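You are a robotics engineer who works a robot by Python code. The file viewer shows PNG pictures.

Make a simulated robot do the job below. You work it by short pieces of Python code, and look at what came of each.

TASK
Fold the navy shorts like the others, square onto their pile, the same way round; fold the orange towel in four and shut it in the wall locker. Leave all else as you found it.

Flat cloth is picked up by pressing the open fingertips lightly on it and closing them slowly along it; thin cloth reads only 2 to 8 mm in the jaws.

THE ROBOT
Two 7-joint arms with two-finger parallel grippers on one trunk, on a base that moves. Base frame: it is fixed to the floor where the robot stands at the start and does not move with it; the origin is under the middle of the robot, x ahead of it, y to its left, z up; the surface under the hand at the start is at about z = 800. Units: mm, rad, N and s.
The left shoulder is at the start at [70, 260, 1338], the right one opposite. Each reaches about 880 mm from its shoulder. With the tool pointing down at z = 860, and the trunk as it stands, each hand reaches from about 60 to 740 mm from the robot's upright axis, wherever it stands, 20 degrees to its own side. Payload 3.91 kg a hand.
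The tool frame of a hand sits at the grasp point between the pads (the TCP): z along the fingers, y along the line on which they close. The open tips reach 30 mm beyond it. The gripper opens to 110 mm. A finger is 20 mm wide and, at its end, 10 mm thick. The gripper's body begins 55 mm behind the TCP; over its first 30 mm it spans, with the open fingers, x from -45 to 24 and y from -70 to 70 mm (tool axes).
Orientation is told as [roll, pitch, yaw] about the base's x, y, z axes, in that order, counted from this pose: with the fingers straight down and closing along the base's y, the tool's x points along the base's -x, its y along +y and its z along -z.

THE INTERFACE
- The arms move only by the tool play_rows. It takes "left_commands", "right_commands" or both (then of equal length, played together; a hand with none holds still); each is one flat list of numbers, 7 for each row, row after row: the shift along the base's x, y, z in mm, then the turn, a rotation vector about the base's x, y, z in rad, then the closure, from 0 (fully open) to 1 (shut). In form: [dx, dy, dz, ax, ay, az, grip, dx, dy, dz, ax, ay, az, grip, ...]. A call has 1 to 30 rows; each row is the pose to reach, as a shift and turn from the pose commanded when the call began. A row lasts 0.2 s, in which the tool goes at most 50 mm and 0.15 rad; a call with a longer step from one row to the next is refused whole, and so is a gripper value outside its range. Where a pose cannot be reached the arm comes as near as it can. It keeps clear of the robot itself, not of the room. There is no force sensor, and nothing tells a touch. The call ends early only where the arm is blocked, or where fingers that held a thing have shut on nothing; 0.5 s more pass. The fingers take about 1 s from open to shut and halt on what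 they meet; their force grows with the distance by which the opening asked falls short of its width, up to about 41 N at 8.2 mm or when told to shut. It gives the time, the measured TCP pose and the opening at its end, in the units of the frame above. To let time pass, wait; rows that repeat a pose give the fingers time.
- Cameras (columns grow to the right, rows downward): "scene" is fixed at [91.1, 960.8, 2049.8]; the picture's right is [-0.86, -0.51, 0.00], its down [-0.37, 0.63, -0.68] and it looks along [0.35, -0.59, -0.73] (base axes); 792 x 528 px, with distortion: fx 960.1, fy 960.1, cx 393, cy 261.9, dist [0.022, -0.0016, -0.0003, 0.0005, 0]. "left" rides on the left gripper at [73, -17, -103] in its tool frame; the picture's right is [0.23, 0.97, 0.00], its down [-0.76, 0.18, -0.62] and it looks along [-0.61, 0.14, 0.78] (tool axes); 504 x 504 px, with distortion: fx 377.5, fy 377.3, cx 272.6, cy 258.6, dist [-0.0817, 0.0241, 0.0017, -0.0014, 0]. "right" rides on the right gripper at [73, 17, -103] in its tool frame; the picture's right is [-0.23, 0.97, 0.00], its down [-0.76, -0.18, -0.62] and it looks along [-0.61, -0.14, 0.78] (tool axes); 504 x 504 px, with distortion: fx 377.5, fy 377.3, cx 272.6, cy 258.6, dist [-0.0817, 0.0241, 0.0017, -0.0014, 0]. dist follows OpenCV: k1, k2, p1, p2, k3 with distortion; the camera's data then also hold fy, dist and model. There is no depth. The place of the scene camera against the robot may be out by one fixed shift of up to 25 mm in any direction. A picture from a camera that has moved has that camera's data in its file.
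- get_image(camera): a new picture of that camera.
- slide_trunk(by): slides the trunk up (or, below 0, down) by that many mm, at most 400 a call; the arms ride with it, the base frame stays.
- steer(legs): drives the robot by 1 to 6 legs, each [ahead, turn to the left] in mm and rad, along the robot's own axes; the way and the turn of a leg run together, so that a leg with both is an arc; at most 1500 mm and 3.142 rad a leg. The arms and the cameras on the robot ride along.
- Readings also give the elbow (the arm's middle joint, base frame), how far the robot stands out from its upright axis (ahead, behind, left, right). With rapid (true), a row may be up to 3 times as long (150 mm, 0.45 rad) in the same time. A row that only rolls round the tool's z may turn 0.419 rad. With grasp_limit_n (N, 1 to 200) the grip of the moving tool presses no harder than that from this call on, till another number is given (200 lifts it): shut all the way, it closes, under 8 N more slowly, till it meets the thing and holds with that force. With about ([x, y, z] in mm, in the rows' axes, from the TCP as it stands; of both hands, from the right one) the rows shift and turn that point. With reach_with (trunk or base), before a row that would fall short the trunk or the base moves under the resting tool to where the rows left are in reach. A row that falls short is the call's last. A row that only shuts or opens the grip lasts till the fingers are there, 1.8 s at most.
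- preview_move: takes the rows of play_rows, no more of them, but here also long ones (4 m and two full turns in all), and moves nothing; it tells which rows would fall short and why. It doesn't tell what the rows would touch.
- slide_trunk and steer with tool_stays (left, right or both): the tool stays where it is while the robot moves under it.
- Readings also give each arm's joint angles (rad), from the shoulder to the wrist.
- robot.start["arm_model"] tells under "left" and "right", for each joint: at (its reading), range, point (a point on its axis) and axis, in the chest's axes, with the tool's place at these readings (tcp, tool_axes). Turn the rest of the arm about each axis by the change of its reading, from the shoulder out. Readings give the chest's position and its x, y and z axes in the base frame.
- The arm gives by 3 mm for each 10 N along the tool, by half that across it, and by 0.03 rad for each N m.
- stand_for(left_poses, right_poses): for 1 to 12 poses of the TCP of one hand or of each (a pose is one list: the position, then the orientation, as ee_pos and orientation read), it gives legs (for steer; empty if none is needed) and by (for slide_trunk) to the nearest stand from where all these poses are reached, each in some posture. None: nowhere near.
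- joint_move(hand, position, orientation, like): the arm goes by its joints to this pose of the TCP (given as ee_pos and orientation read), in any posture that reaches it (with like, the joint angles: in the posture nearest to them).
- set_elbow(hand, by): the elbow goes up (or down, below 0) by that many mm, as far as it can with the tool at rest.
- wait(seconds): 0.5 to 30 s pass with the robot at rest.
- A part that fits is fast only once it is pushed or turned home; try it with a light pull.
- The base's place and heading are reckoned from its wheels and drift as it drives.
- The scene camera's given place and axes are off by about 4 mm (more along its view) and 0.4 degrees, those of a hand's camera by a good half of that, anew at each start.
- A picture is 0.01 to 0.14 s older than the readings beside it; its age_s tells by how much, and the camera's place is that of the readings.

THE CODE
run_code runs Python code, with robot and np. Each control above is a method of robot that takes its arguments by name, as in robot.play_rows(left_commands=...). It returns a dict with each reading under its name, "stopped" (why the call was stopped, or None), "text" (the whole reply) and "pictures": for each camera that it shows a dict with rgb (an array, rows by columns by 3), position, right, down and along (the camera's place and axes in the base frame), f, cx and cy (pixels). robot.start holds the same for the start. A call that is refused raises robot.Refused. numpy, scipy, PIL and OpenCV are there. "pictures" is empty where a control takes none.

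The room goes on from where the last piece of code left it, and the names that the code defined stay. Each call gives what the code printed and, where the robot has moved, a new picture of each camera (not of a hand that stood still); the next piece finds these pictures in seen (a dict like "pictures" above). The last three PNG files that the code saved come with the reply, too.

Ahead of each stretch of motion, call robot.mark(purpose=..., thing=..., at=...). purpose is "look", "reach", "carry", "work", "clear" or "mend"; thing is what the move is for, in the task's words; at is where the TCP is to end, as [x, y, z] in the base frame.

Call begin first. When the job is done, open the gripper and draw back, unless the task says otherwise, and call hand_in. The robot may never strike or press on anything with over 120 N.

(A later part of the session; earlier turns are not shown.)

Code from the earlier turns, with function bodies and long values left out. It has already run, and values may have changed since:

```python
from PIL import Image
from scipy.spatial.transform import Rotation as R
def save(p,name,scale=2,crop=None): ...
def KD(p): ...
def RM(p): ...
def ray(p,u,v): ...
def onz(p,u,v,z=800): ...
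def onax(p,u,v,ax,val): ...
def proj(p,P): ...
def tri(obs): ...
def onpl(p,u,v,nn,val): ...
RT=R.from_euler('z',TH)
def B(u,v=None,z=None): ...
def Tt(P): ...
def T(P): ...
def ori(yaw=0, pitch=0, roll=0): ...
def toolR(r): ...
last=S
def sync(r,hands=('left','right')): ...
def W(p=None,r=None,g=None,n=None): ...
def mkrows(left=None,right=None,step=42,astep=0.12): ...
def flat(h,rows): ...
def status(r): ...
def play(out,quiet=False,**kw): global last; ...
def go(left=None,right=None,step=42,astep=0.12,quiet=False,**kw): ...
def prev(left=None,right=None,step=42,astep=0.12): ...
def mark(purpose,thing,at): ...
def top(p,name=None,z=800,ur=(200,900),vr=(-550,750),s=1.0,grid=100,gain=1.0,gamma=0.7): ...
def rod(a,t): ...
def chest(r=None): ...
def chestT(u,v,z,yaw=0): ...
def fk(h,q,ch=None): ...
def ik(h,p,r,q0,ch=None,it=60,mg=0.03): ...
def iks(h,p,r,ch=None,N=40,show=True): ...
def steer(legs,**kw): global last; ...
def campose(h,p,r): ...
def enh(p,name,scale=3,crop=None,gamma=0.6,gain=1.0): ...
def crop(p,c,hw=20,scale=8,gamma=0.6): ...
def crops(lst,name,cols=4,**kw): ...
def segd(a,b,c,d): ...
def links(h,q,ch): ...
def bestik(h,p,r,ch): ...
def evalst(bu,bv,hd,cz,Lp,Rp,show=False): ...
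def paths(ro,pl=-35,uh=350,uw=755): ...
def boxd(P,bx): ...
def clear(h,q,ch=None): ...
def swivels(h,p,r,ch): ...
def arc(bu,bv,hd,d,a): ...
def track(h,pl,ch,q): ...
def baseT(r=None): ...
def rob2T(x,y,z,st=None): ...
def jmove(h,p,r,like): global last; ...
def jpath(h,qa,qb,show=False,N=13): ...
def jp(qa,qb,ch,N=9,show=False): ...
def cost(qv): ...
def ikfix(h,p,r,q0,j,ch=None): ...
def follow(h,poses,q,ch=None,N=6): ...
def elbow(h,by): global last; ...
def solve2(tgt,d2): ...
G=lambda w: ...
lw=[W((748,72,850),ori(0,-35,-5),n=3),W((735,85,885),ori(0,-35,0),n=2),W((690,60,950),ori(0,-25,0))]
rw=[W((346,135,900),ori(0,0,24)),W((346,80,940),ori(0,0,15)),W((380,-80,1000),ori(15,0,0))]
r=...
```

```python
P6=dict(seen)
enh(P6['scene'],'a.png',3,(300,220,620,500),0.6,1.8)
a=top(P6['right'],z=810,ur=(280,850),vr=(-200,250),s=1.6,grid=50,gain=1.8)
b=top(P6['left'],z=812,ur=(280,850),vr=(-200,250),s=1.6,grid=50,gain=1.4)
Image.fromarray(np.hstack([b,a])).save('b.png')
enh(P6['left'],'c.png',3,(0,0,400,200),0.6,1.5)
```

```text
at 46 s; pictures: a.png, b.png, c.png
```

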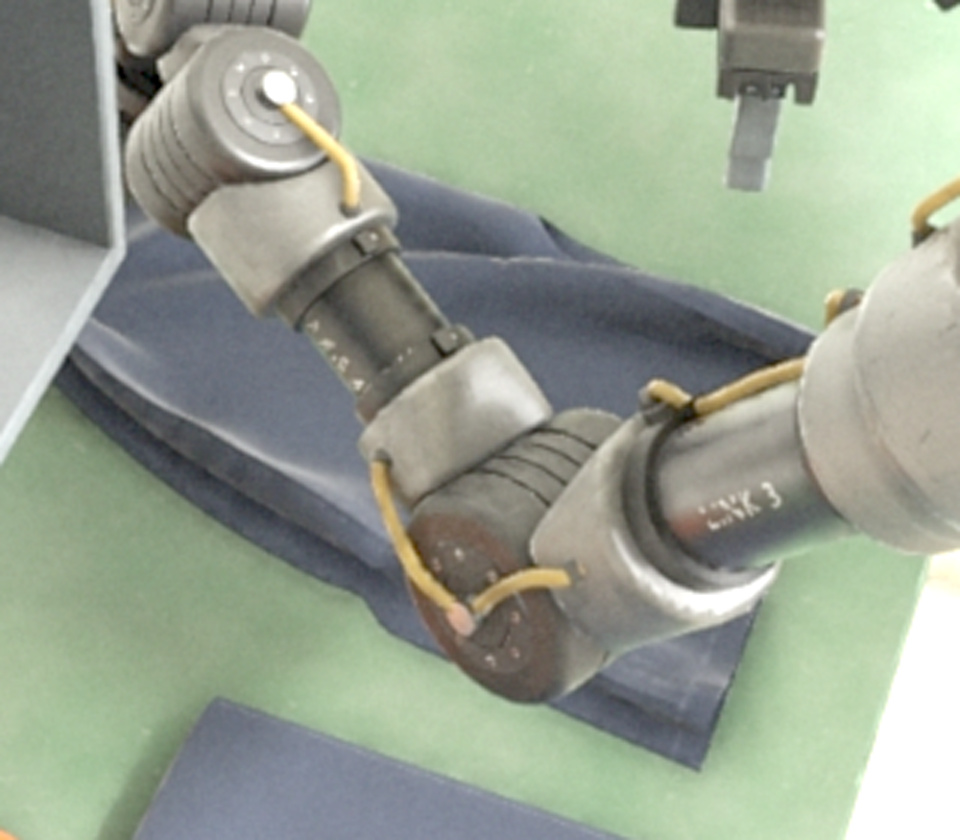

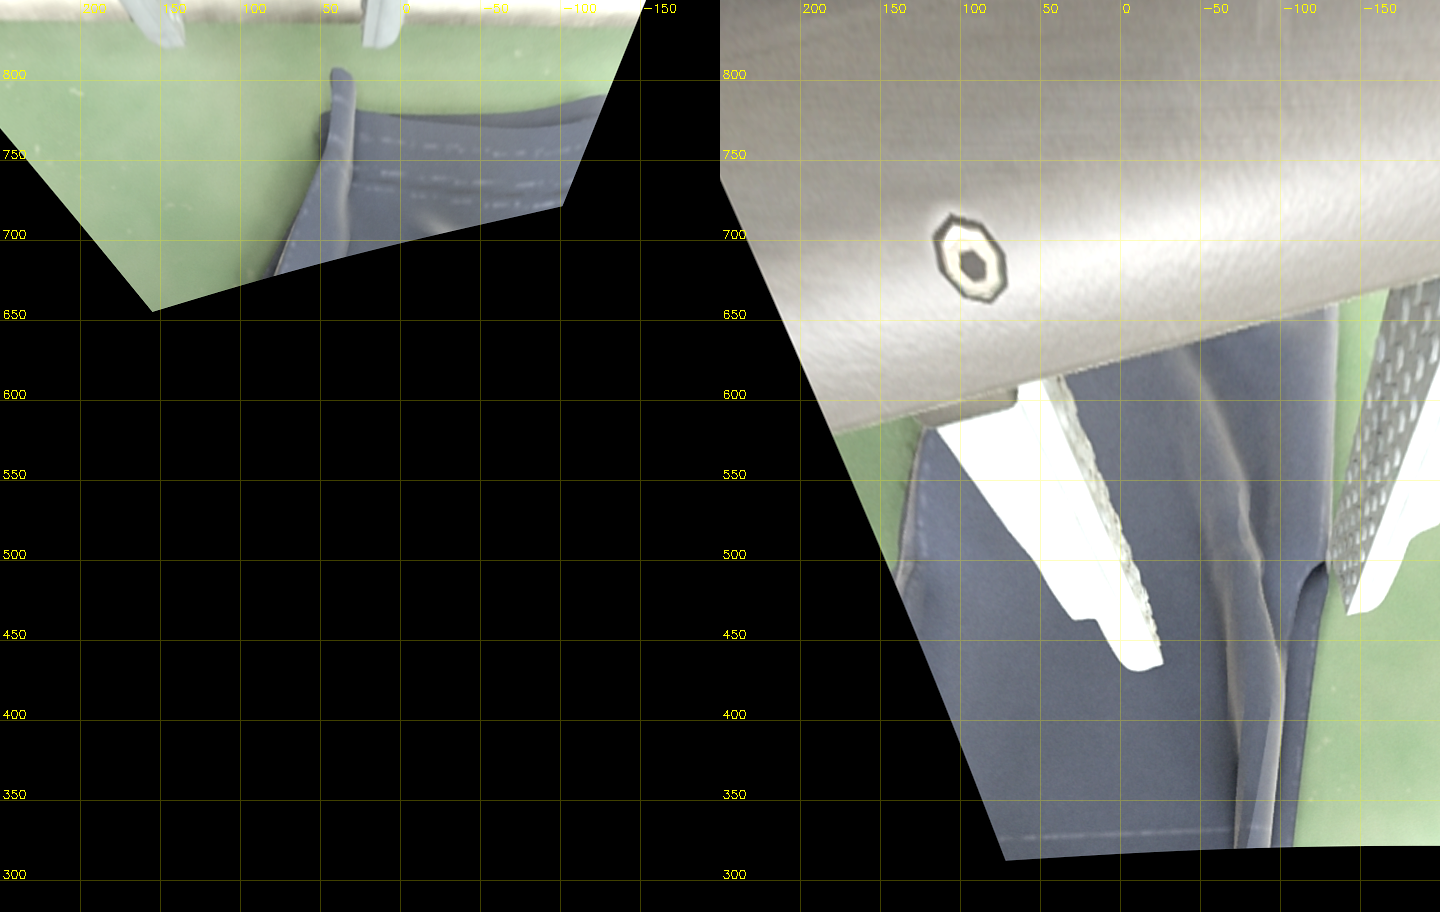

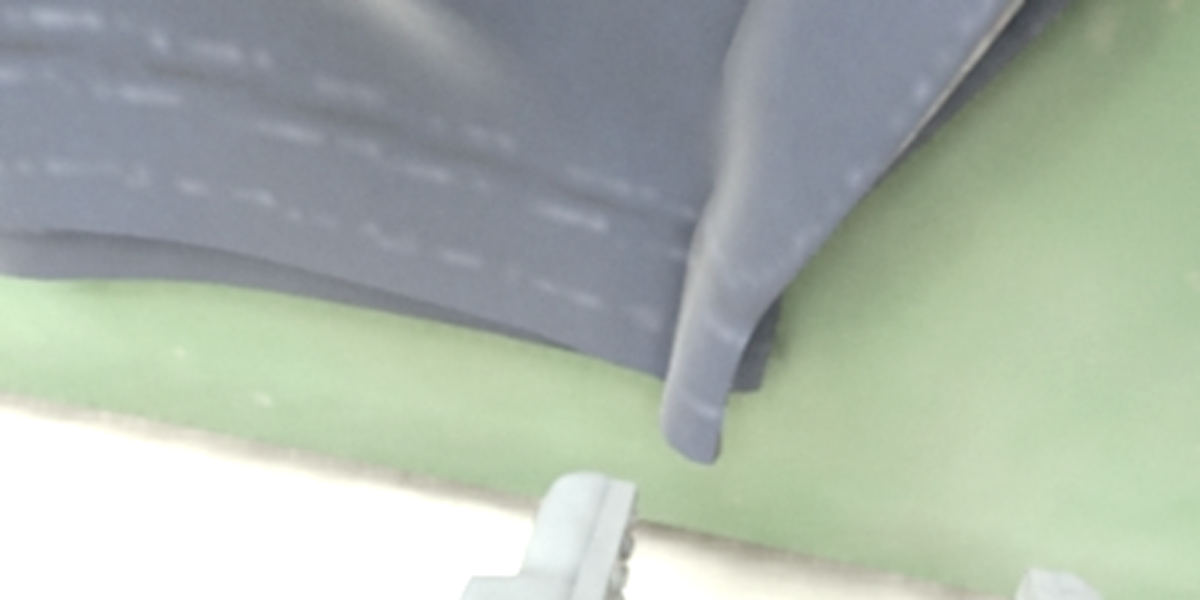

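```python
def ori2(yaw,pitch=0,roll=0):   # yaw about the tool first, then lean (table axes)
    return RT*R.from_euler('y',np.radians(pitch))*R.from_euler('x',np.radians(roll))*R.from_euler('z',np.radians(yaw))
SL=[[1.3,0.2,-2.3,1.0,-0.7,0.,1.0],[1.2,0.3,-1.7,1.0,-1.1,0.,1.0],[0.8,0.2,-0.8,0.8,-0.8,-1.2,0.3]]
for st in ((150,-100,0),(150,-60,-4),(170,-70,0),(130,-70,0),(170,-40,-6)):
  for cz in (1338,1280):
    ch=chestT(st[0],st[1],cz,st[2]); print(st,cz)
    qr,a,b=ik('right',B(762,-108,832),ori2(90,5,12),[1.3,0.2,-2.0,1.0,-0.9,0.,1.0],ch); print('   R',np.round(qr,2),round(a+200*b))
    for s in SL:
        q,a,b=ik('left',B(762,10,832),ori2(-90,5,-10),s,ch); print('   L',np.round(q,2),round(a+200*b),np.round(T(fk('left',q,ch)[2][3])),clear('left',q,ch)[0],round(min(segd(*x,*y) for x in links('left',q,ch)[:3] for y in links('right',qr,ch)[:3])))
```

```text
(150, -100, 0) 1338
   R [ 1.21 -0.3  -2.54  0.31 -0.66  0.78  1.16] 3
   L [ 1.29 -0.04 -2.28  0.62 -0.81  0.53  0.93] 0 [ 577.  123. 1215.] 132 173
   L [ 1.21 -0.11 -2.03  0.33 -1.05  0.44  0.59] 0 [ 564.   93. 1192.] 161 172
   L [ 1.02 -0.05 -0.48  0.2  -1.07 -0.91 -0.31] 0 [ 556.  127. 1166.] 128 190
(150, -100, 0) 1280
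   R [ 1.32 -0.23 -2.12  0.44 -1.02  0.52  0.86] 0
   L [ 1.43  0.06 -2.19  0.88 -0.88  0.44  0.99] 0 [ 593.  157. 1210.] 98 174
   L [ 1.32  0.07 -1.81  0.71 -1.17  0.21  0.7 ] 0 [ 585.  155. 1177.] 100 182
   L [ 1.01 -0.02 -0.34  0.44 -1.39 -1.1  -0.01] 0 [ 555.  144. 1103.] 121 189
(150, -60, -4) 1338
   R [ 1.17 -0.34 -2.54  0.19 -0.72  0.84  1.03] 12
   L [ 1.3   0.01 -2.22  0.72 -0.82  0.44  1.  ] 0 [ 596.  150. 1220.] 101 174
   L [ 1.21 -0.   -1.87  0.52 -1.07  0.25  0.67] 0 [ 585.  139. 1196.] 112 181
   L [ 0.96 -0.01 -0.47  0.37 -1.17 -0.95 -0.13] 0 [ 561.  154. 1144.] 101 190
(150, -60, -4) 1280
   R [ 1.31 -0.29 -2.25  0.35 -0.98  0.66  0.83] 0
   L [ 1.43  0.1  -2.15  0.95 -0.88  0.38  1.07] 0 [ 611.  179. 1211.] 74 172
   L [ 1.31  0.12 -1.77  0.81 -1.16  0.15  0.8 ] 0 [ 602.  183. 1175.] 72 179
   L [ 0.92 -0.04 -0.1   0.56 -1.44 -1.32  0.02] 0 [ 555.  154. 1076.] 119 185
(170, -70, 0) 1338
   R [ 1.23 -0.14 -2.08  0.53 -0.94  0.4   0.85] 0
   L [ 1.31 -0.03 -2.22  0.75 -0.82  0.42  1.  ] 0 [ 599.  153. 1221.] 98 181
   L [ 1.21 -0.04 -1.87  0.56 -1.08  0.22  0.68] 0 [ 589.  145. 1196.] 107 186
   L [ 0.94 -0.05 -0.49  0.41 -1.19 -0.97 -0.11] 0 [ 560.  155. 1138.] 101 190
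(170, -70, 0) 1280
   R [ 1.35 -0.02 -1.96  0.82 -1.02  0.29  0.94] 0
   L [ 1.43  0.04 -2.15  0.97 -0.89  0.36  1.06] 0 [ 613.  181. 1211.] 73 191
   L [ 1.3   0.07 -1.77  0.84 -1.17  0.13  0.8 ] 0 [ 604.  186. 1174.] 69 190
   L [ 0.87 -0.12  0.01  0.61 -1.44 -1.48 -0.04] 0 [ 547.  144. 1062.] 135 190
(130, -70, 0) 1338
   R [ 1.16 -0.29 -2.54  0.15 -0.71  0.88  1.05] 16
   L [ 1.22 -0.2  -2.54  0.31 -0.69  0.8   1.05] 4 [ 536.   96. 1189.] 162 160
   L [ 1.22 -0.2  -2.54  0.31 -0.69  0.8   1.05] 4 [ 536.   96. 1189.] 162 160
   L [ 1.03 -0.14 -0.17  0.11 -0.63 -1.11 -0.78] 0 [ 536.  130. 1172.] 129 191
(130, -70, 0) 1280
   R [ 1.31 -0.25 -2.31  0.32 -0.94  0.72  0.88] 0
   L [ 1.39 -0.1  -2.28  0.6  -0.89  0.6   0.95] 0 [ 564.  129. 1192.] 126 157
   L [ 1.31 -0.18 -2.13  0.31 -1.1   0.58  0.68] 0 [ 550.   97. 1168.] 159 150
   L [ 1.12 -0.1  -0.36  0.18 -1.11 -1.04 -0.28] 0 [ 550.  141. 1141.] 116 184
(170, -40, -6) 1338
   R [ 1.19 -0.32 -2.45  0.27 -0.79  0.75  0.93] 0
   L [ 1.32  0.09 -2.16  0.92 -0.81  0.3   1.09] 0 [ 629.  182. 1228.] 69 175
   L [ 1.2   0.11 -1.78  0.79 -1.07  0.09  0.81] 0 [ 618.  188. 1196.] 64 182
   L [ 0.86  0.02 -0.41  0.59 -1.31 -1.04  0.07] 0 [ 569.  175. 1111.] 84 184
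(170, -40, -6) 1280
   R [ 1.34 -0.18 -2.06  0.6  -1.03  0.43  0.82] 0
   L [ 1.44  0.16 -2.11  1.11 -0.88  0.27  1.16] 0 [ 640.  205. 1214.] 49 188
   L [ 1.29  0.19 -1.72  1.   -1.17  0.05  0.92] 0 [ 630.  216. 1171.] 39 190
   L [ 0.75 -0.22  0.43  0.85 -1.44 -1.85 -0.18] 0 [ 532.  112. 1027.] 168 190
at 46 s; pictures: none, as the robot has not moved
```

```python
hd=baseT()[2]
pl=rob2T(420,150,1010); prr=rob2T(400,-130,1030)
lw=[W((590,60,990),ori2(hd-20,-15),G(58)),W(pl,ori2(hd-90))]; rw=[W((380,-130,1020),ori2(hd+55),G(58)),W(prr,ori2(hd+90))]
print(np.round(pl),np.round(prr))
r=prev(left=lw,right=rw)
q,e=follow('left',[((590,60,990),ori2(hd-20,-15)),(pl,ori2(hd-90))],np.array(last['left_joint angles'])); print(np.round(q,2),e)
```

```text
[ 460.   41. 1010.] [ 331. -208. 1030.]
18 rows; left hand would fall short: row 5, 6, 7, 8, 9, 10, 11, 12, 13, 14, 15, 16, 17, 18 (row 5: the arm would meet the robot's body; short by 15.0 mm and 0.105 rad; another posture of the arm reaches the last pose; with reach_with the robot looks for a place from which the rows are in reach)
[ 0.05  0.11 -0.43  2.14  0.23 -1.98 -1.32] 128.9278100809344
at 46 s; pictures: scene
```

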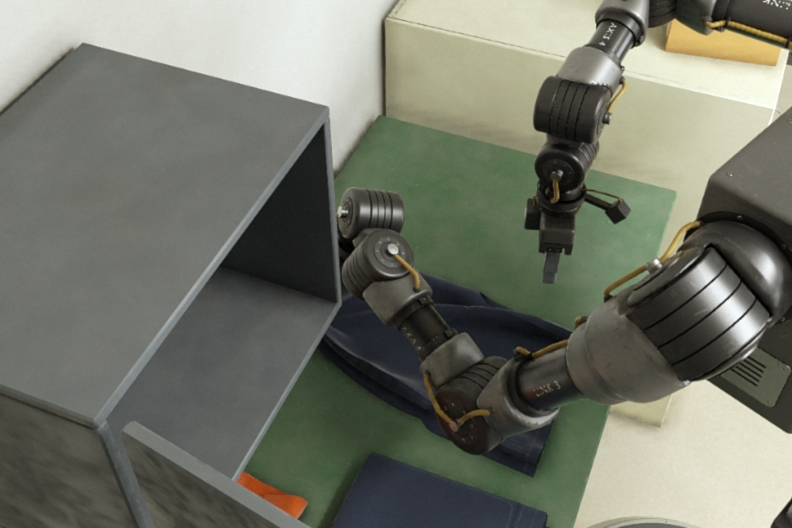

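```python
C=(165,-100,0); b=baseT(); hd1=np.degrees(np.arctan2(C[1]-b[1],C[0]-b[0])); dist=np.hypot(C[1]-b[1],C[0]-b[0]); print(hd1,dist)
st=(b[0],b[1],hd1); ch=chestT(b[0],b[1],1338,hd1)
q0=np.array(last['left_joint angles'])
pl=rob2T(470,130,1000,st)
qg,a_,b_=ik('left',B(pl),ori2(hd1-90),[1.6,0.3,-2.1,2.0,-1.1,-0.1,1.1],ch); print(np.round(qg,2),a_,b_)
print(jp(q0,qg,ch,show=True))
```

```text
-48.465826153112666 226.25223183865478
[ 1.67  0.29 -2.01  1.87 -1.15 -0.02  1.56] 0.0017517560731888562 5.902374827914697e-06
   0.0 [ 625. -225.  948.] 0 elbow [ 420.   63. 1020.] w [ 553. -191. 1120.] 275
   0.12 [ 591. -329. 1034.] 134 elbow [ 450.   32. 1052.] w [ 502. -238. 1176.] 271
   0.25 [ 522. -401. 1102.] 230 elbow [ 476.    5. 1090.] w [ 448. -266. 1213.] 273
   0.38 [ 438. -437. 1137.] 277 elbow [ 498.  -16. 1130.] w [ 400. -276. 1231.] 281
   0.5 [ 364. -437. 1132.] 281 elbow [ 517.  -32. 1174.] w [ 366. -274. 1231.] 291
   0.62 [ 321. -406. 1098.] 254 elbow [ 533.  -41. 1220.] w [ 351. -264. 1220.] 298
   0.75 [ 320. -352. 1052.] 195 elbow [ 546.  -45. 1267.] w [ 357. -247. 1205.] 300
   0.88 [ 359. -281. 1013.] 108 elbow [ 556.  -42. 1315.] w [ 383. -224. 1193.] 297
   1.0 [ 424. -196. 1000.] 0 elbow [ 562.  -33. 1363.] w [ 424. -196. 1190.] 288
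(np.float64(281.0), np.float64(0.0), np.float64(271.1), np.float64(947.8))
at 46 s; pictures: none, as the robot has not moved
```

```python
def ori3(hd,yaw,pitch=0,roll=0):
    return RT*R.from_euler('z',np.radians(hd))*R.from_euler('y',np.radians(pitch))*R.from_euler('x',np.radians(roll))*R.from_euler('z',np.radians(yaw))
def sim(h,poses,q,ch=None,show=True):
    for p,r in poses:
        q,e=follow(h,[(p,r)],q,ch)
        if show: print('  ',h[0],np.round(p),np.round(q,2),round(e),'elbow',np.round(T(fk(h,q,ch)[2][3])),clear(h,q,ch))
    return q
b=baseT(); hd=b[2]
ql=sim('left',[(rob2T(570,130,940),ori3(hd,-90,-38,-10))],np.array(last['left_joint angles']))
qr=sim('right',[(rob2T(400,-110,1020),ori3(hd,90,0,0))],np.array(last['right_joint angles']))
for C,cz in (((165,-110,0),1338),((160,-120,3),1338),((150,-120,3),1310)):
    ch=chestT(C[0],C[1],cz,C[2]); print(C,cz)
    sim('left',[((755,10,880),ori2(-90,-12,-10)),((762,10,832),ori2(-90,4,-10)),((745,10,880),ori2(-90,-12,-10)),((700,10,960),ori2(-90,-35,-10)),((700,10,1060),ori2(-90,-55,-10))],ql,ch)
    sim('right',[((755,-108,880),ori2(90,-12,12)),((762,-108,832),ori2(90,4,12)),((745,-108,880),ori2(90,-12,12)),((700,-108,960),ori2(90,-35,12)),((700,-108,1060),ori2(90,-55,12))],qr,ch)
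```

```text
l [590. -37. 940.] [ 0.6   0.42 -0.78  1.78 -0.95 -1.12  0.21] 0 elbow [ 435.  317. 1062.] (117, 359)
   r [ 339. -190. 1020.] [ 1.72  0.22 -2.    2.12 -1.16 -0.08  1.85] 0 elbow [ 294. -398. 1383.] (499, 863)
(165, -110, 0) 1338
   l [755  10 880] [ 0.79  0.2  -0.67  1.17 -1.4  -0.92  0.35] 0 elbow [ 517.  207. 1091.] (87, 449)
   l [762  10 832] [ 0.98  0.03 -0.71  0.44 -1.27 -0.74  0.01] 0 elbow [ 562.  143. 1147.] (112, 507)
   l [745  10 880] [ 0.77  0.21 -0.68  1.22 -1.42 -0.92  0.41] 0 elbow [ 513.  211. 1088.] (88, 445)
   l [700  10 960] [ 0.72  0.4  -0.86  1.89 -1.44 -1.12  0.78] 0 elbow [ 487.  275. 1083.] (68, 388)
   l [ 700   10 1060] [ 1.38  0.42 -1.7   2.18 -1.44 -1.23  1.62] 0 elbow [ 586.  276. 1267.] (0, 375)
   r [ 755 -108  880] [ 1.39 -0.01 -2.09  1.15 -0.76 -0.08  1.18] 0 elbow [ 604. -340. 1255.] (412, 816)
   r [ 762 -108  832] [ 1.22 -0.28 -2.33  0.38 -0.81  0.6   1.02] 0 elbow [ 563. -243. 1196.] (398, 812)
   r [ 745 -108  880] [ 1.33  0.03 -1.94  1.18 -0.85 -0.18  1.11] 0 elbow [ 600. -354. 1237.] (412, 814)
   r [ 700 -108  960] [ 1.43  0.11 -1.96  1.75 -0.94 -0.81  1.43] 0 elbow [ 609. -383. 1275.] (399, 791)
   r [ 700 -108 1060] [ 1.57 -0.01 -1.95  1.96 -1.44 -1.11  1.97] 0 elbow [ 613. -338. 1325.] (374, 776)
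(160, -120, 3) 1338
   l [755  10 880] [ 0.83  0.16 -0.7   1.08 -1.34 -0.9   0.26] 0 elbow [ 507.  198. 1100.] (91, 458)
   l [762  10 832] [ 1.07 -0.08 -0.67  0.13 -1.11 -0.73 -0.26] 0 elbow [ 560.  110. 1180.] (145, 537)
   l [745  10 880] [ 0.87  0.21 -0.88  1.15 -1.33 -0.78  0.4 ] 0 elbow [ 513.  215. 1112.] (72, 439)
   l [700  10 960] [ 0.74  0.37 -0.87  1.83 -1.35 -1.09  0.65] 0 elbow [ 468.  272. 1085.] (75, 393)
   l [ 700   10 1060] [ 0.78  0.4  -0.86  2.12 -1.38 -1.32  0.73] 0 elbow [ 476.  283. 1099.] (71, 379)
   r [ 755 -108  880] [ 1.39  0.04 -2.08  1.18 -0.76 -0.1   1.21] 0 elbow [ 612. -343. 1256.] (412, 816)
   r [ 762 -108  832] [ 1.24 -0.2  -2.25  0.49 -0.82  0.51  1.03] 0 elbow [ 578. -258. 1203.] (402, 816)
   r [ 745 -108  880] [ 1.36  0.06 -2.01  1.21 -0.81 -0.17  1.19] 0 elbow [ 611. -353. 1247.] (412, 814)
   r [ 700 -108  960] [ 1.48  0.11 -2.02  1.77 -0.93 -0.8   1.52] 0 elbow [ 620. -372. 1289.] (399, 791)
   r [ 700 -108 1060] [ 1.63 -0.03 -2.04  1.97 -1.44 -1.07  2.11] 0 elbow [ 618. -316. 1346.] (374, 771)
(150, -120, 3) 1310
   l [755  10 880] [ 0.88  0.14 -0.67  1.07 -1.43 -0.91  0.32] 0 elbow [ 510.  194. 1088.] (99, 463)
   l [762  10 832] [ 1.12 -0.08 -0.67  0.13 -1.18 -0.74 -0.21] 0 elbow [ 557.  112. 1168.] (144, 536)
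   l [745  10 880] [ 0.91  0.19 -0.83  1.14 -1.42 -0.79  0.45] 0 elbow [ 513.  210. 1097.] (83, 445)
   l [700  10 960] [ 0.88  0.38 -0.97  1.84 -1.44 -1.01  0.85] 0 elbow [ 489.  277. 1095.] (64, 384)
   l [ 700   10 1060] [ 1.22  0.45 -1.35  2.13 -1.44 -1.17  1.26] 0 elbow [ 533.  298. 1194.] (31, 353)
   r [ 755 -108  880] [ 1.45  0.04 -2.07  1.2  -0.79 -0.07  1.23] 0 elbow [ 607. -346. 1248.] (412, 816)
   r [ 762 -108  832] [ 1.31 -0.18 -2.22  0.54 -0.86  0.51  1.04] 0 elbow [ 578. -264. 1196.] (402, 817)
   r [ 745 -108  880] [ 1.42  0.07 -2.01  1.24 -0.84 -0.13  1.22] 0 elbow [ 606. -354. 1241.] (412, 814)
   r [ 700 -108  960] [ 1.55  0.11 -2.02  1.79 -0.96 -0.73  1.56] 0 elbow [ 612. -371. 1289.] (399, 791)
   r [ 700 -108 1060] [ 1.71 -0.01 -2.03  1.99 -1.39 -1.    2.07] 0 elbow [ 607. -323. 1348.] (374, 776)
at 46 s; pictures: none, as the robot has not moved
```

```python
b=baseT(); hd=b[2]; D=arc(*b,152,25); print(D)
lp=[(rob2T(450,290,930),ori3(hd,0,-52,0))]; rp=[(rob2T(545,-80,960),ori3(hd,88,0,0))]
ql=sim('left',lp,np.array(last['left_joint angles'])); qr=sim('right',rp,np.array(last['right_joint angles']))
ch=chestT(D[0],D[1],1338,D[2]); print('left at D',np.round(T(fk('left',ql,ch)[0])),clear('left',ql,ch))
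sim('right',[((760,-20,832),ori2(90,4)),((630,-20,1015),ori2(90,-10))],qr,ch)
lw=[W(*lp[0])]; rw=[W(*rp[0],G(58))]
r=prev(left=lw,right=rw)
if 'every row' in r['text']:
    mark('reach','navy shorts',rob2T(545,-80,960,D)); go(left=lw,right=rw)
    print(clear('left',last['left_joint angles'],ch))
```

```text
(np.float64(163.09618311977607), np.float64(41.05679060056413), np.float64(1.6806177381754932))
   l [543. 158. 930.] [ 0.08  0.83 -0.94  2.18  0.62 -1.03  0.59] 0 elbow [ 321.  504. 1069.] (192, 197)
   r [ 484. -220.  960.] [ 1.63  0.06 -2.17  1.41 -0.99  0.15  1.41] 0 elbow [ 324. -346. 1347.] (478, 868)
left at D [605. 346. 927.] (153, 153)
   r [760 -20 832] [ 1.31 -0.18 -2.41  0.63 -0.87  0.48  1.1 ] 0 elbow [ 588. -119. 1222.] (265, 682)
   r [ 630  -20 1015] [ 1.71  0.13 -2.01  1.94 -1.17 -0.18  1.81] 0 elbow [ 618. -227. 1379.] (272, 668)
8 rows; every row is in reach
left tcp [543.5 157.6 930.5] ypr [-23.5 -51.9   0.4] w 49.8 elbow [ 303.5  500.4 1055. ] q [0.017, 0.787, -0.829, 2.196, 0.569, -1.038, 0.55]
right tcp [ 483.6 -219.2  960. ] ypr [64.7  0.   0.2] w 56.2 elbow [ 323.2 -347.3 1344. ] q [1.632, 0.065, -2.147, 1.415, -1.014, 0.147, 1.408]
t 48.6 base [4.8, 70.8, -0.262] chest z 1338.0 stopped None
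(149, 169)
at 49 s; pictures: scene, right, left
```

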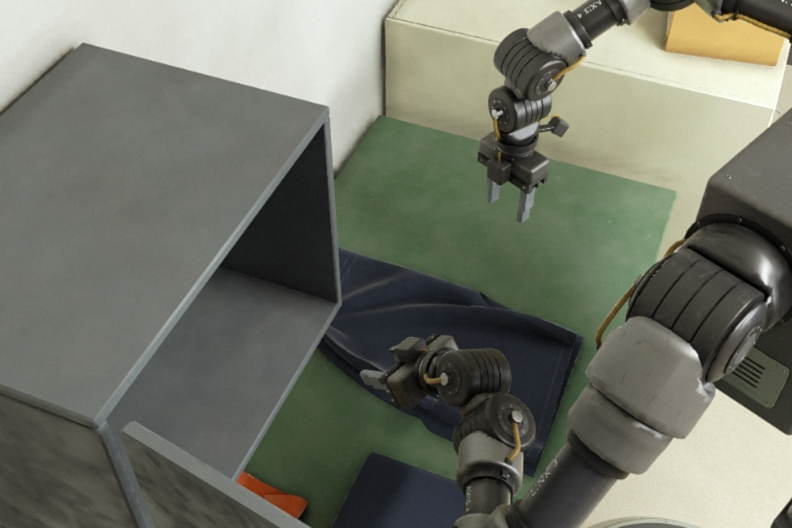

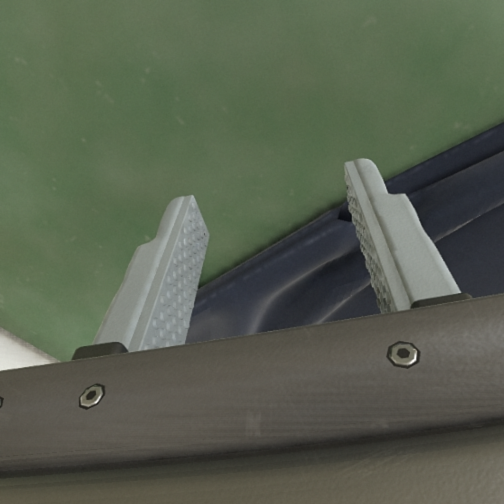

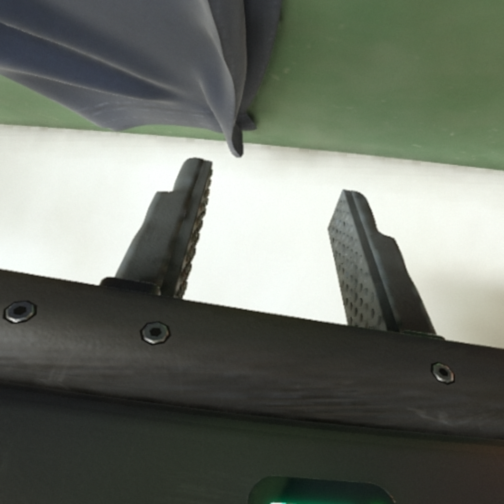

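```python
P7=dict(seen)
mark('reach','navy shorts',rob2T(545,-80,960,D))
r=steer([[152,float(np.radians(25))]]); print(clear('left',last['left_joint angles']))
R8=robot.get_image(camera='right')['pictures']['right']
top(R8,'a.png',z=808,ur=(600,900),vr=(-200,200),s=2.5,grid=50,gain=1.5)
enh(P7['scene'],'b.png',3,(300,220,620,500),0.6,1.8)
```

```text
left tcp [606.4 346.2 929.4] ypr [  2.1 -52.   -0.3] w 49.8 elbow [ 242.7  554.8 1056. ] q [0.014, 0.791, -0.829, 2.194, 0.562, -1.028, 0.562]
right tcp [712.6 -20.4 959.6] ypr [89.9  0.1  0.2] w 56.2 elbow [ 621.9 -205.  1344. ] q [1.63, 0.066, -2.145, 1.417, -1.014, 0.145, 1.407]
t 50.8 base [154.1, 62.1, 0.174] chest z 1337.9 stopped None
base T [161.5  39.2   0. ] 1.6615776058793872
(150, 169)
at 51 s; pictures: scene, right, left, a.png, b.png
```

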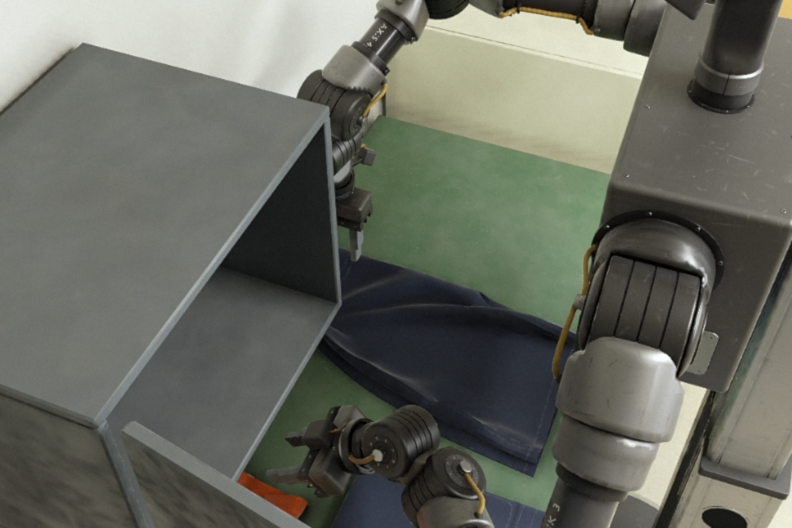

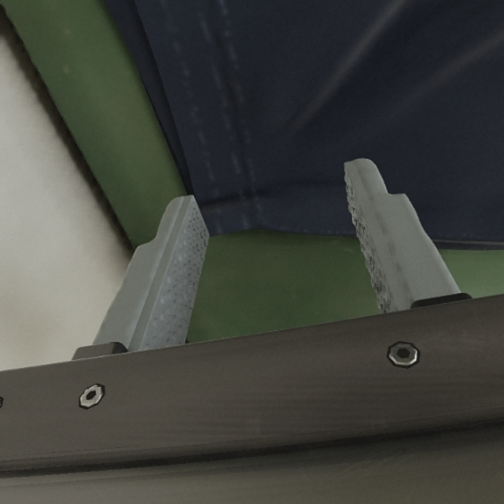

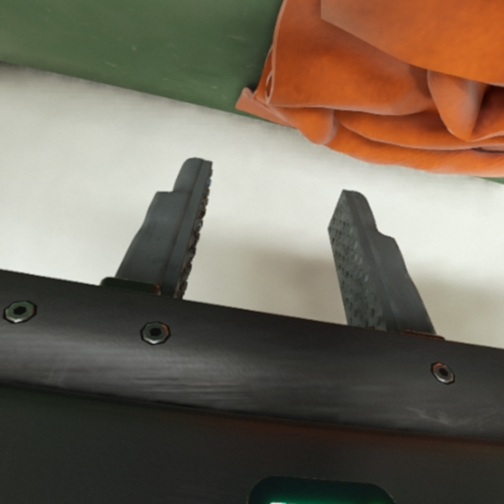

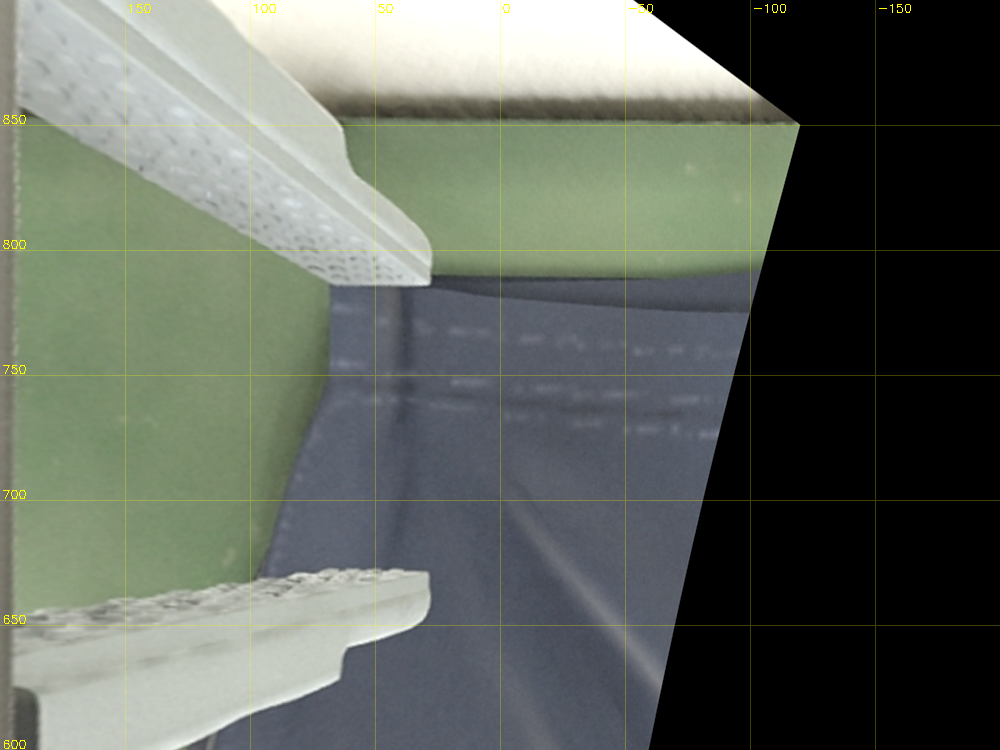

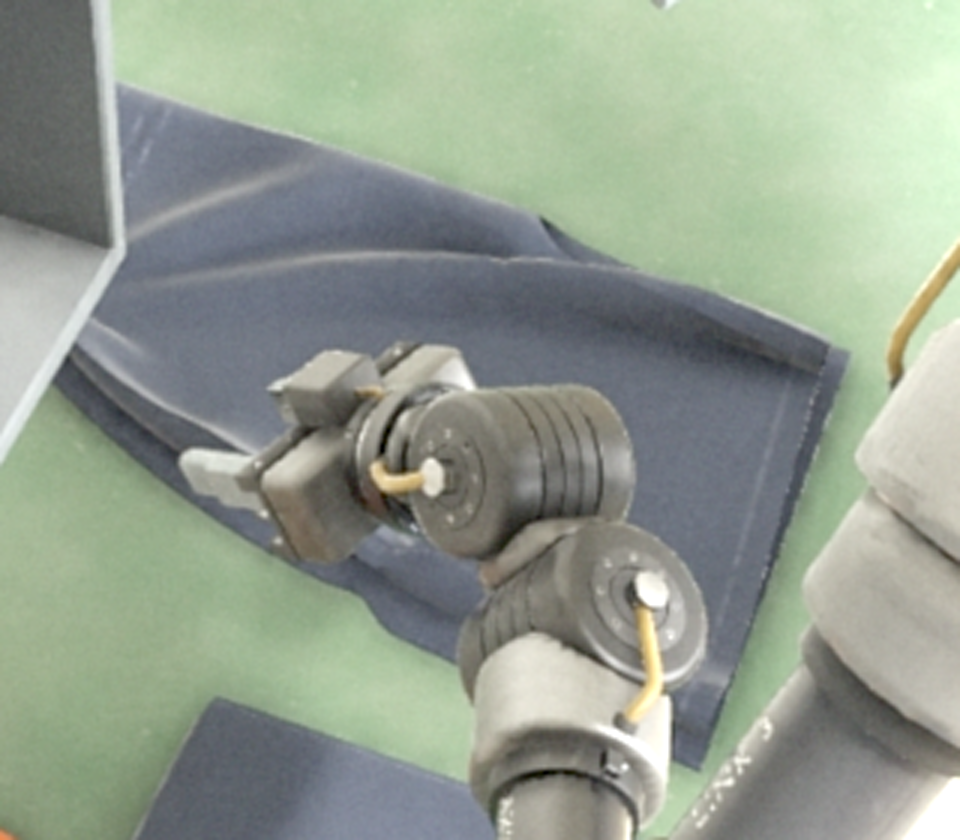

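```python
rw=[W((765,-20,870),ori2(90,4),G(62)),W((768,-20,838),n=2),W((768,-20,828.5),n=2)]
r=prev(right=rw)
if 'every row' in r['text']:
    mark('reach','navy shorts',(768,-20,829)); go(right=rw)
```

```text
7 rows; every row is in reach
left tcp [604.4 345.8 930.6] ypr [  2.1 -52.2  -0.3] w 49.8 elbow [ 242.7  554.8 1056. ] q [0.014, 0.791, -0.829, 2.194, 0.562, -1.028, 0.562]
right tcp [767.1 -20.4 832.8] ypr [89.8  0.1  3.9] w 61.8 elbow [ 579.1 -103.8 1205. ] q [1.26, -0.22, -2.377, 0.461, -0.951, 0.515, 0.984]
t 52.5 base [154.1, 62.1, 0.174] chest z 1337.9 stopped None
at 52 s; pictures: scene, right
```

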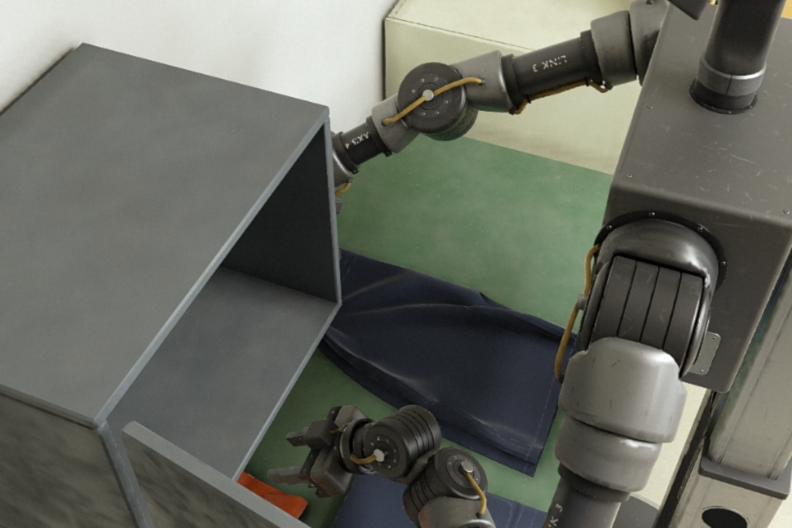

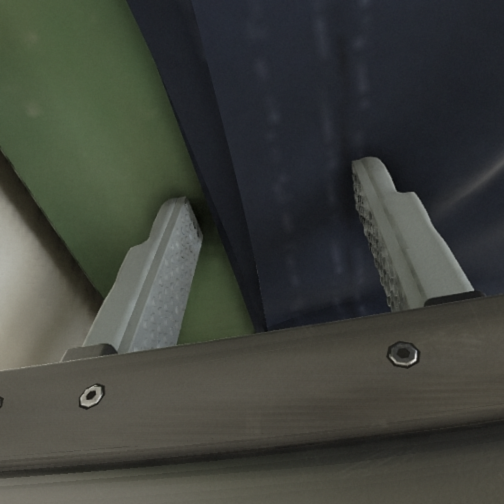

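```python
mark('work','navy shorts',(742,-20,829))
go(right=[W((749,-20,829),ori2(90,9),G(20),n=6),W((742,-20,829.5),g=1,n=2),W(n=2)])
R9=robot.get_image(camera='right')['pictures']['right']
go(right=[W((725,-20,890),ori2(90,0),n=4)])
enh(R9,'a.png',2,None,0.6,1.5)
```

```text
left tcp [605.1 345.9 930.2] ypr [  2.1 -52.1  -0.3] w 49.8 elbow [ 242.7  554.8 1056. ] q [0.014, 0.791, -0.829, 2.196, 0.562, -1.03, 0.562]
right tcp [743.8 -19.8 833.9] ypr [89.8  0.   8.7] w 8.4 elbow [ 582.3 -109.3 1209. ] q [1.271, -0.202, -2.325, 0.518, -1.021, 0.525, 0.963]
t 54.5 base [154.1, 62.2, 0.174] chest z 1337.7 stopped None
left tcp [605.8 345.9 930. ] ypr [  2.1 -52.   -0.3] w 49.8 elbow [ 242.7  554.8 1056. ] q [0.014, 0.791, -0.829, 2.196, 0.562, -1.03, 0.562]
right tcp [724.2 -20.6 889.4] ypr [89.8  0.1  0. ] w 8.0 elbow [ 613.9 -197.8 1264. ] q [1.412, 0.049, -2.025, 1.166, -1.086, 0.028, 1.196]
t 56.6 base [154.1, 62.2, 0.174] chest z 1337.7 stopped None
at 57 s; pictures: scene, right, a.png
```

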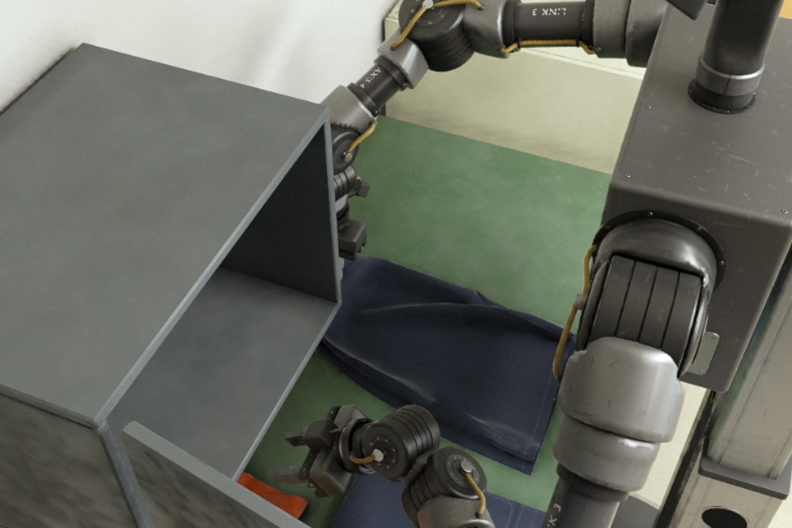

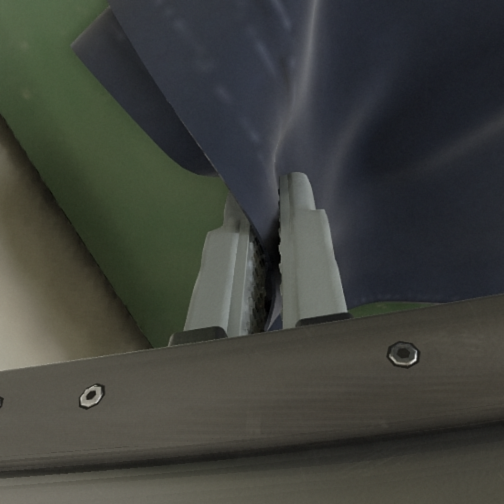

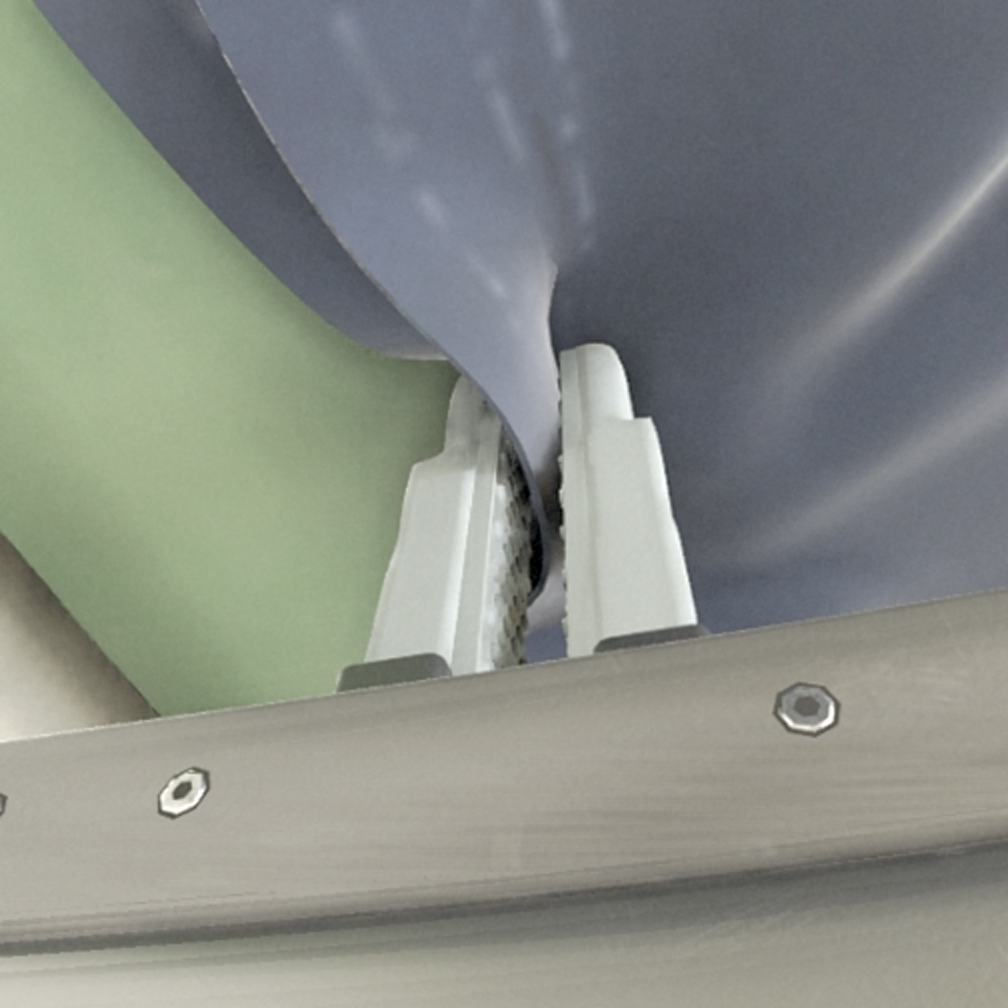

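```python
mark('work','navy shorts',(500,-20,1020))
go(right=[W((685,-20,965),ori2(90,-3)),W((620,-20,1020),ori2(90,-8))],step=32)
S10=robot.get_image(camera='scene')['pictures']['scene']; R10=robot.get_image(camera='right')['pictures']['right']
enh(S10,'a.png',3,(300,200,620,500),0.6,1.8)
```

```text
left tcp [605.8 345.7 930.6] ypr [  2.1 -52.1  -0.2] w 49.8 elbow [ 242.7  554.8 1057. ] q [0.014, 0.791, -0.829, 2.192, 0.562, -1.026, 0.564]
right tcp [ 619.6  -21.4 1020.2] ypr [89.8 -0.3 -8. ] w 8.0 elbow [ 619.5 -235.  1373. ] q [1.691, 0.152, -1.953, 1.969, -1.22, -0.164, 1.826]
t 58.5 base [154.1, 62.1, 0.174] chest z 1339.0 stopped None
at 59 s; pictures: scene, right, a.png
```

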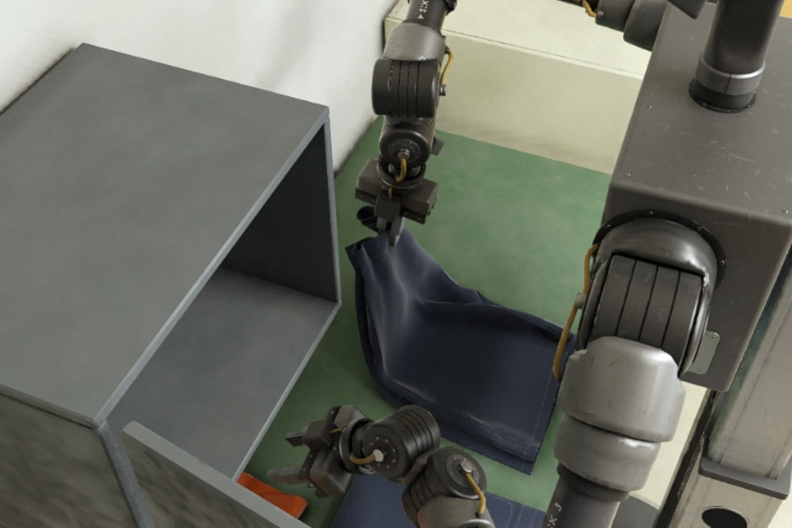

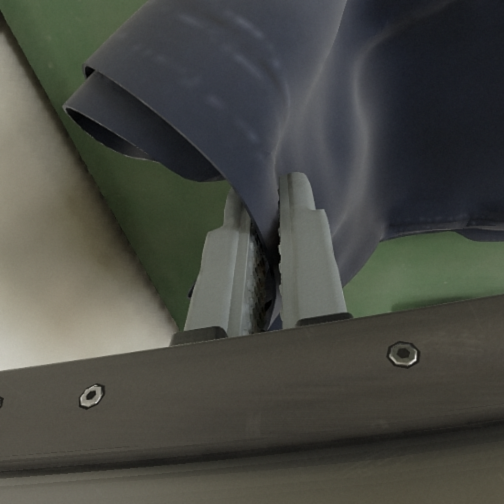

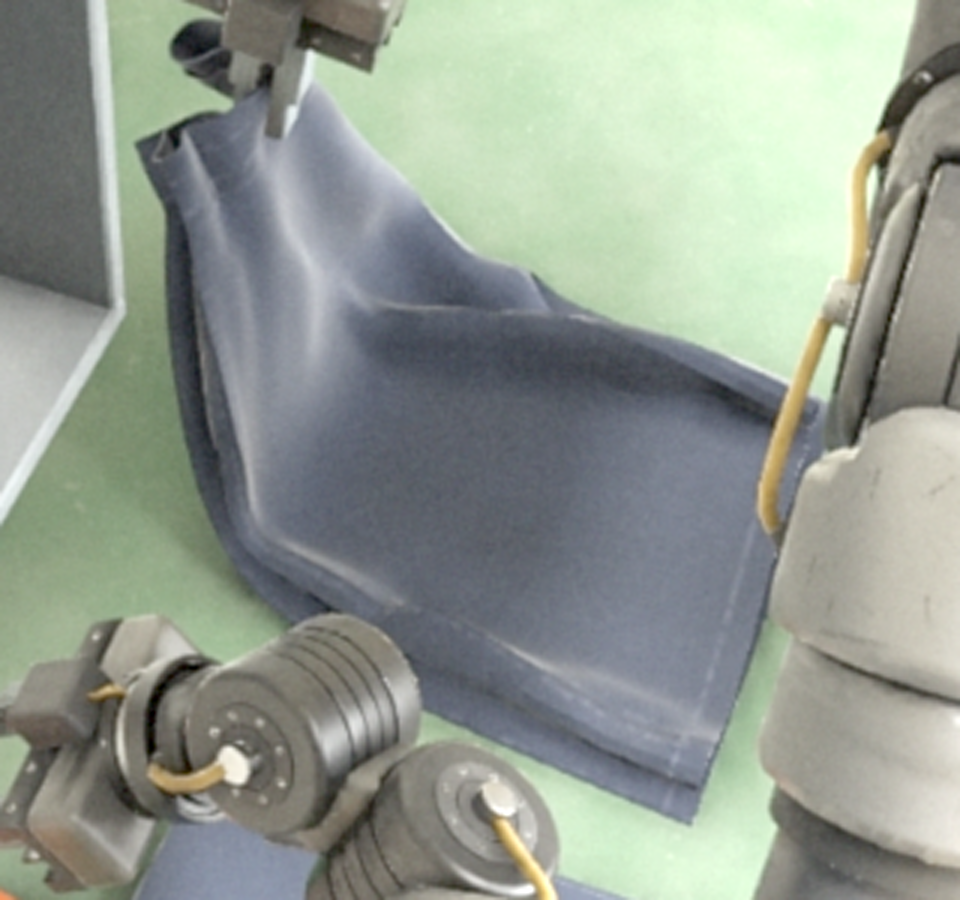

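```python
mark('work','navy shorts',(390,-27,1020))
r=steer([[-230,0]])
S11=robot.get_image(camera='scene')['pictures']['scene']; R11=robot.get_image(camera='right')['pictures']['right']
enh(S11,'a.png',3,(350,200,670,500),0.6,1.8)
rw=[W((330,-22,955),ori2(90,-15)),W((288,-20,875),ori2(90,-25))]
r=prev(right=rw,step=30)
```

```text
left tcp [372.2 338.8 929.6] ypr [  2.2 -52.   -0.2] w 49.8 elbow [   8.2  547.6 1057. ] q [0.014, 0.789, -0.831, 2.192, 0.562, -1.026, 0.564]
right tcp [ 386.6  -28.3 1019.2] ypr [89.9 -0.3 -7.9] w 8.0 elbow [ 386.  -242.3 1372. ] q [1.689, 0.152, -1.953, 1.969, -1.22, -0.166, 1.824]
t 61.4 base [-76.7, 20.2, 0.174] chest z 1338.9 stopped None
base T [-73.   31.1   0. ] 1.6615776058793872
7 rows; every row is in reach
at 62 s; pictures: scene, right, left, a.png
```

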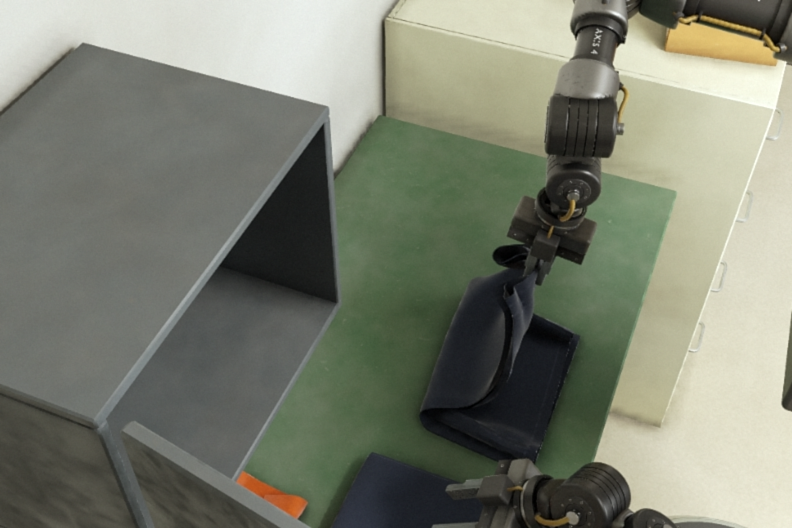

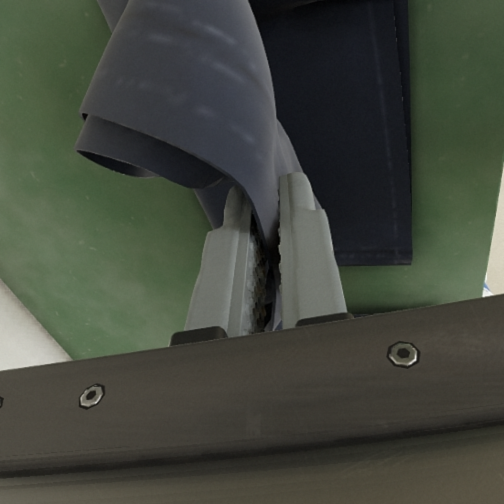

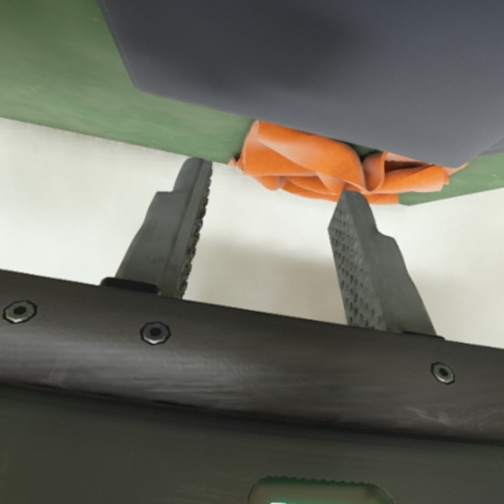

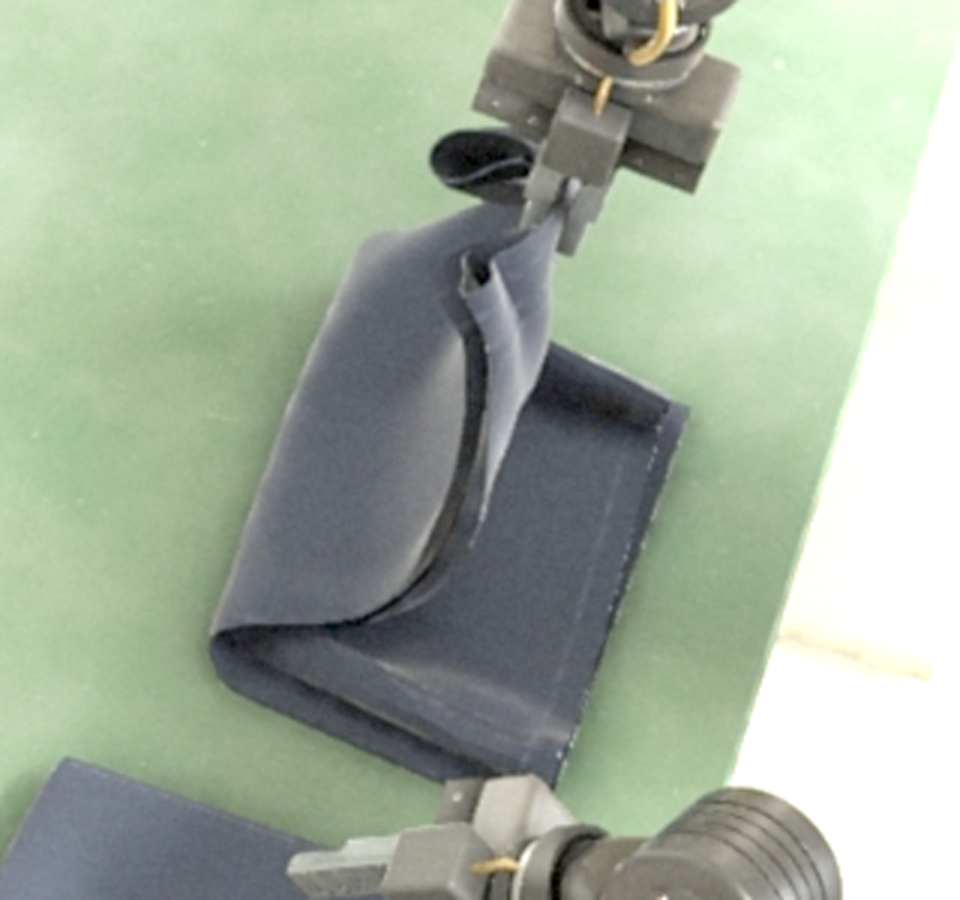

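```python
rw=[W((330,-22,955),ori2(90,-20)),W((282,-20,872),ori2(90,-38))]
r=prev(right=rw,step=30)
if 'every row' in r['text']:
    mark('work','navy shorts',(282,-20,872)); go(right=rw,step=30)
S11=robot.get_image(camera='scene')['pictures']['scene']
enh(S11,'a.png',3,(380,220,700,500),0.6,1.8)
top(S11,'b.png',z=808,ur=(200,600),vr=(-250,300),s=2,grid=50,gain=1.8)
```

```text
7 rows; right hand would fall short: row 7 (row 7: joint 2, 5 at its end (1 is at the shoulder); short by 23.0 mm and 0.087 rad; another posture of the arm reaches the last pose; with reach_with the robot looks for a place from which the rows are in reach)
at 62 s; pictures: scene, a.png, b.png
```

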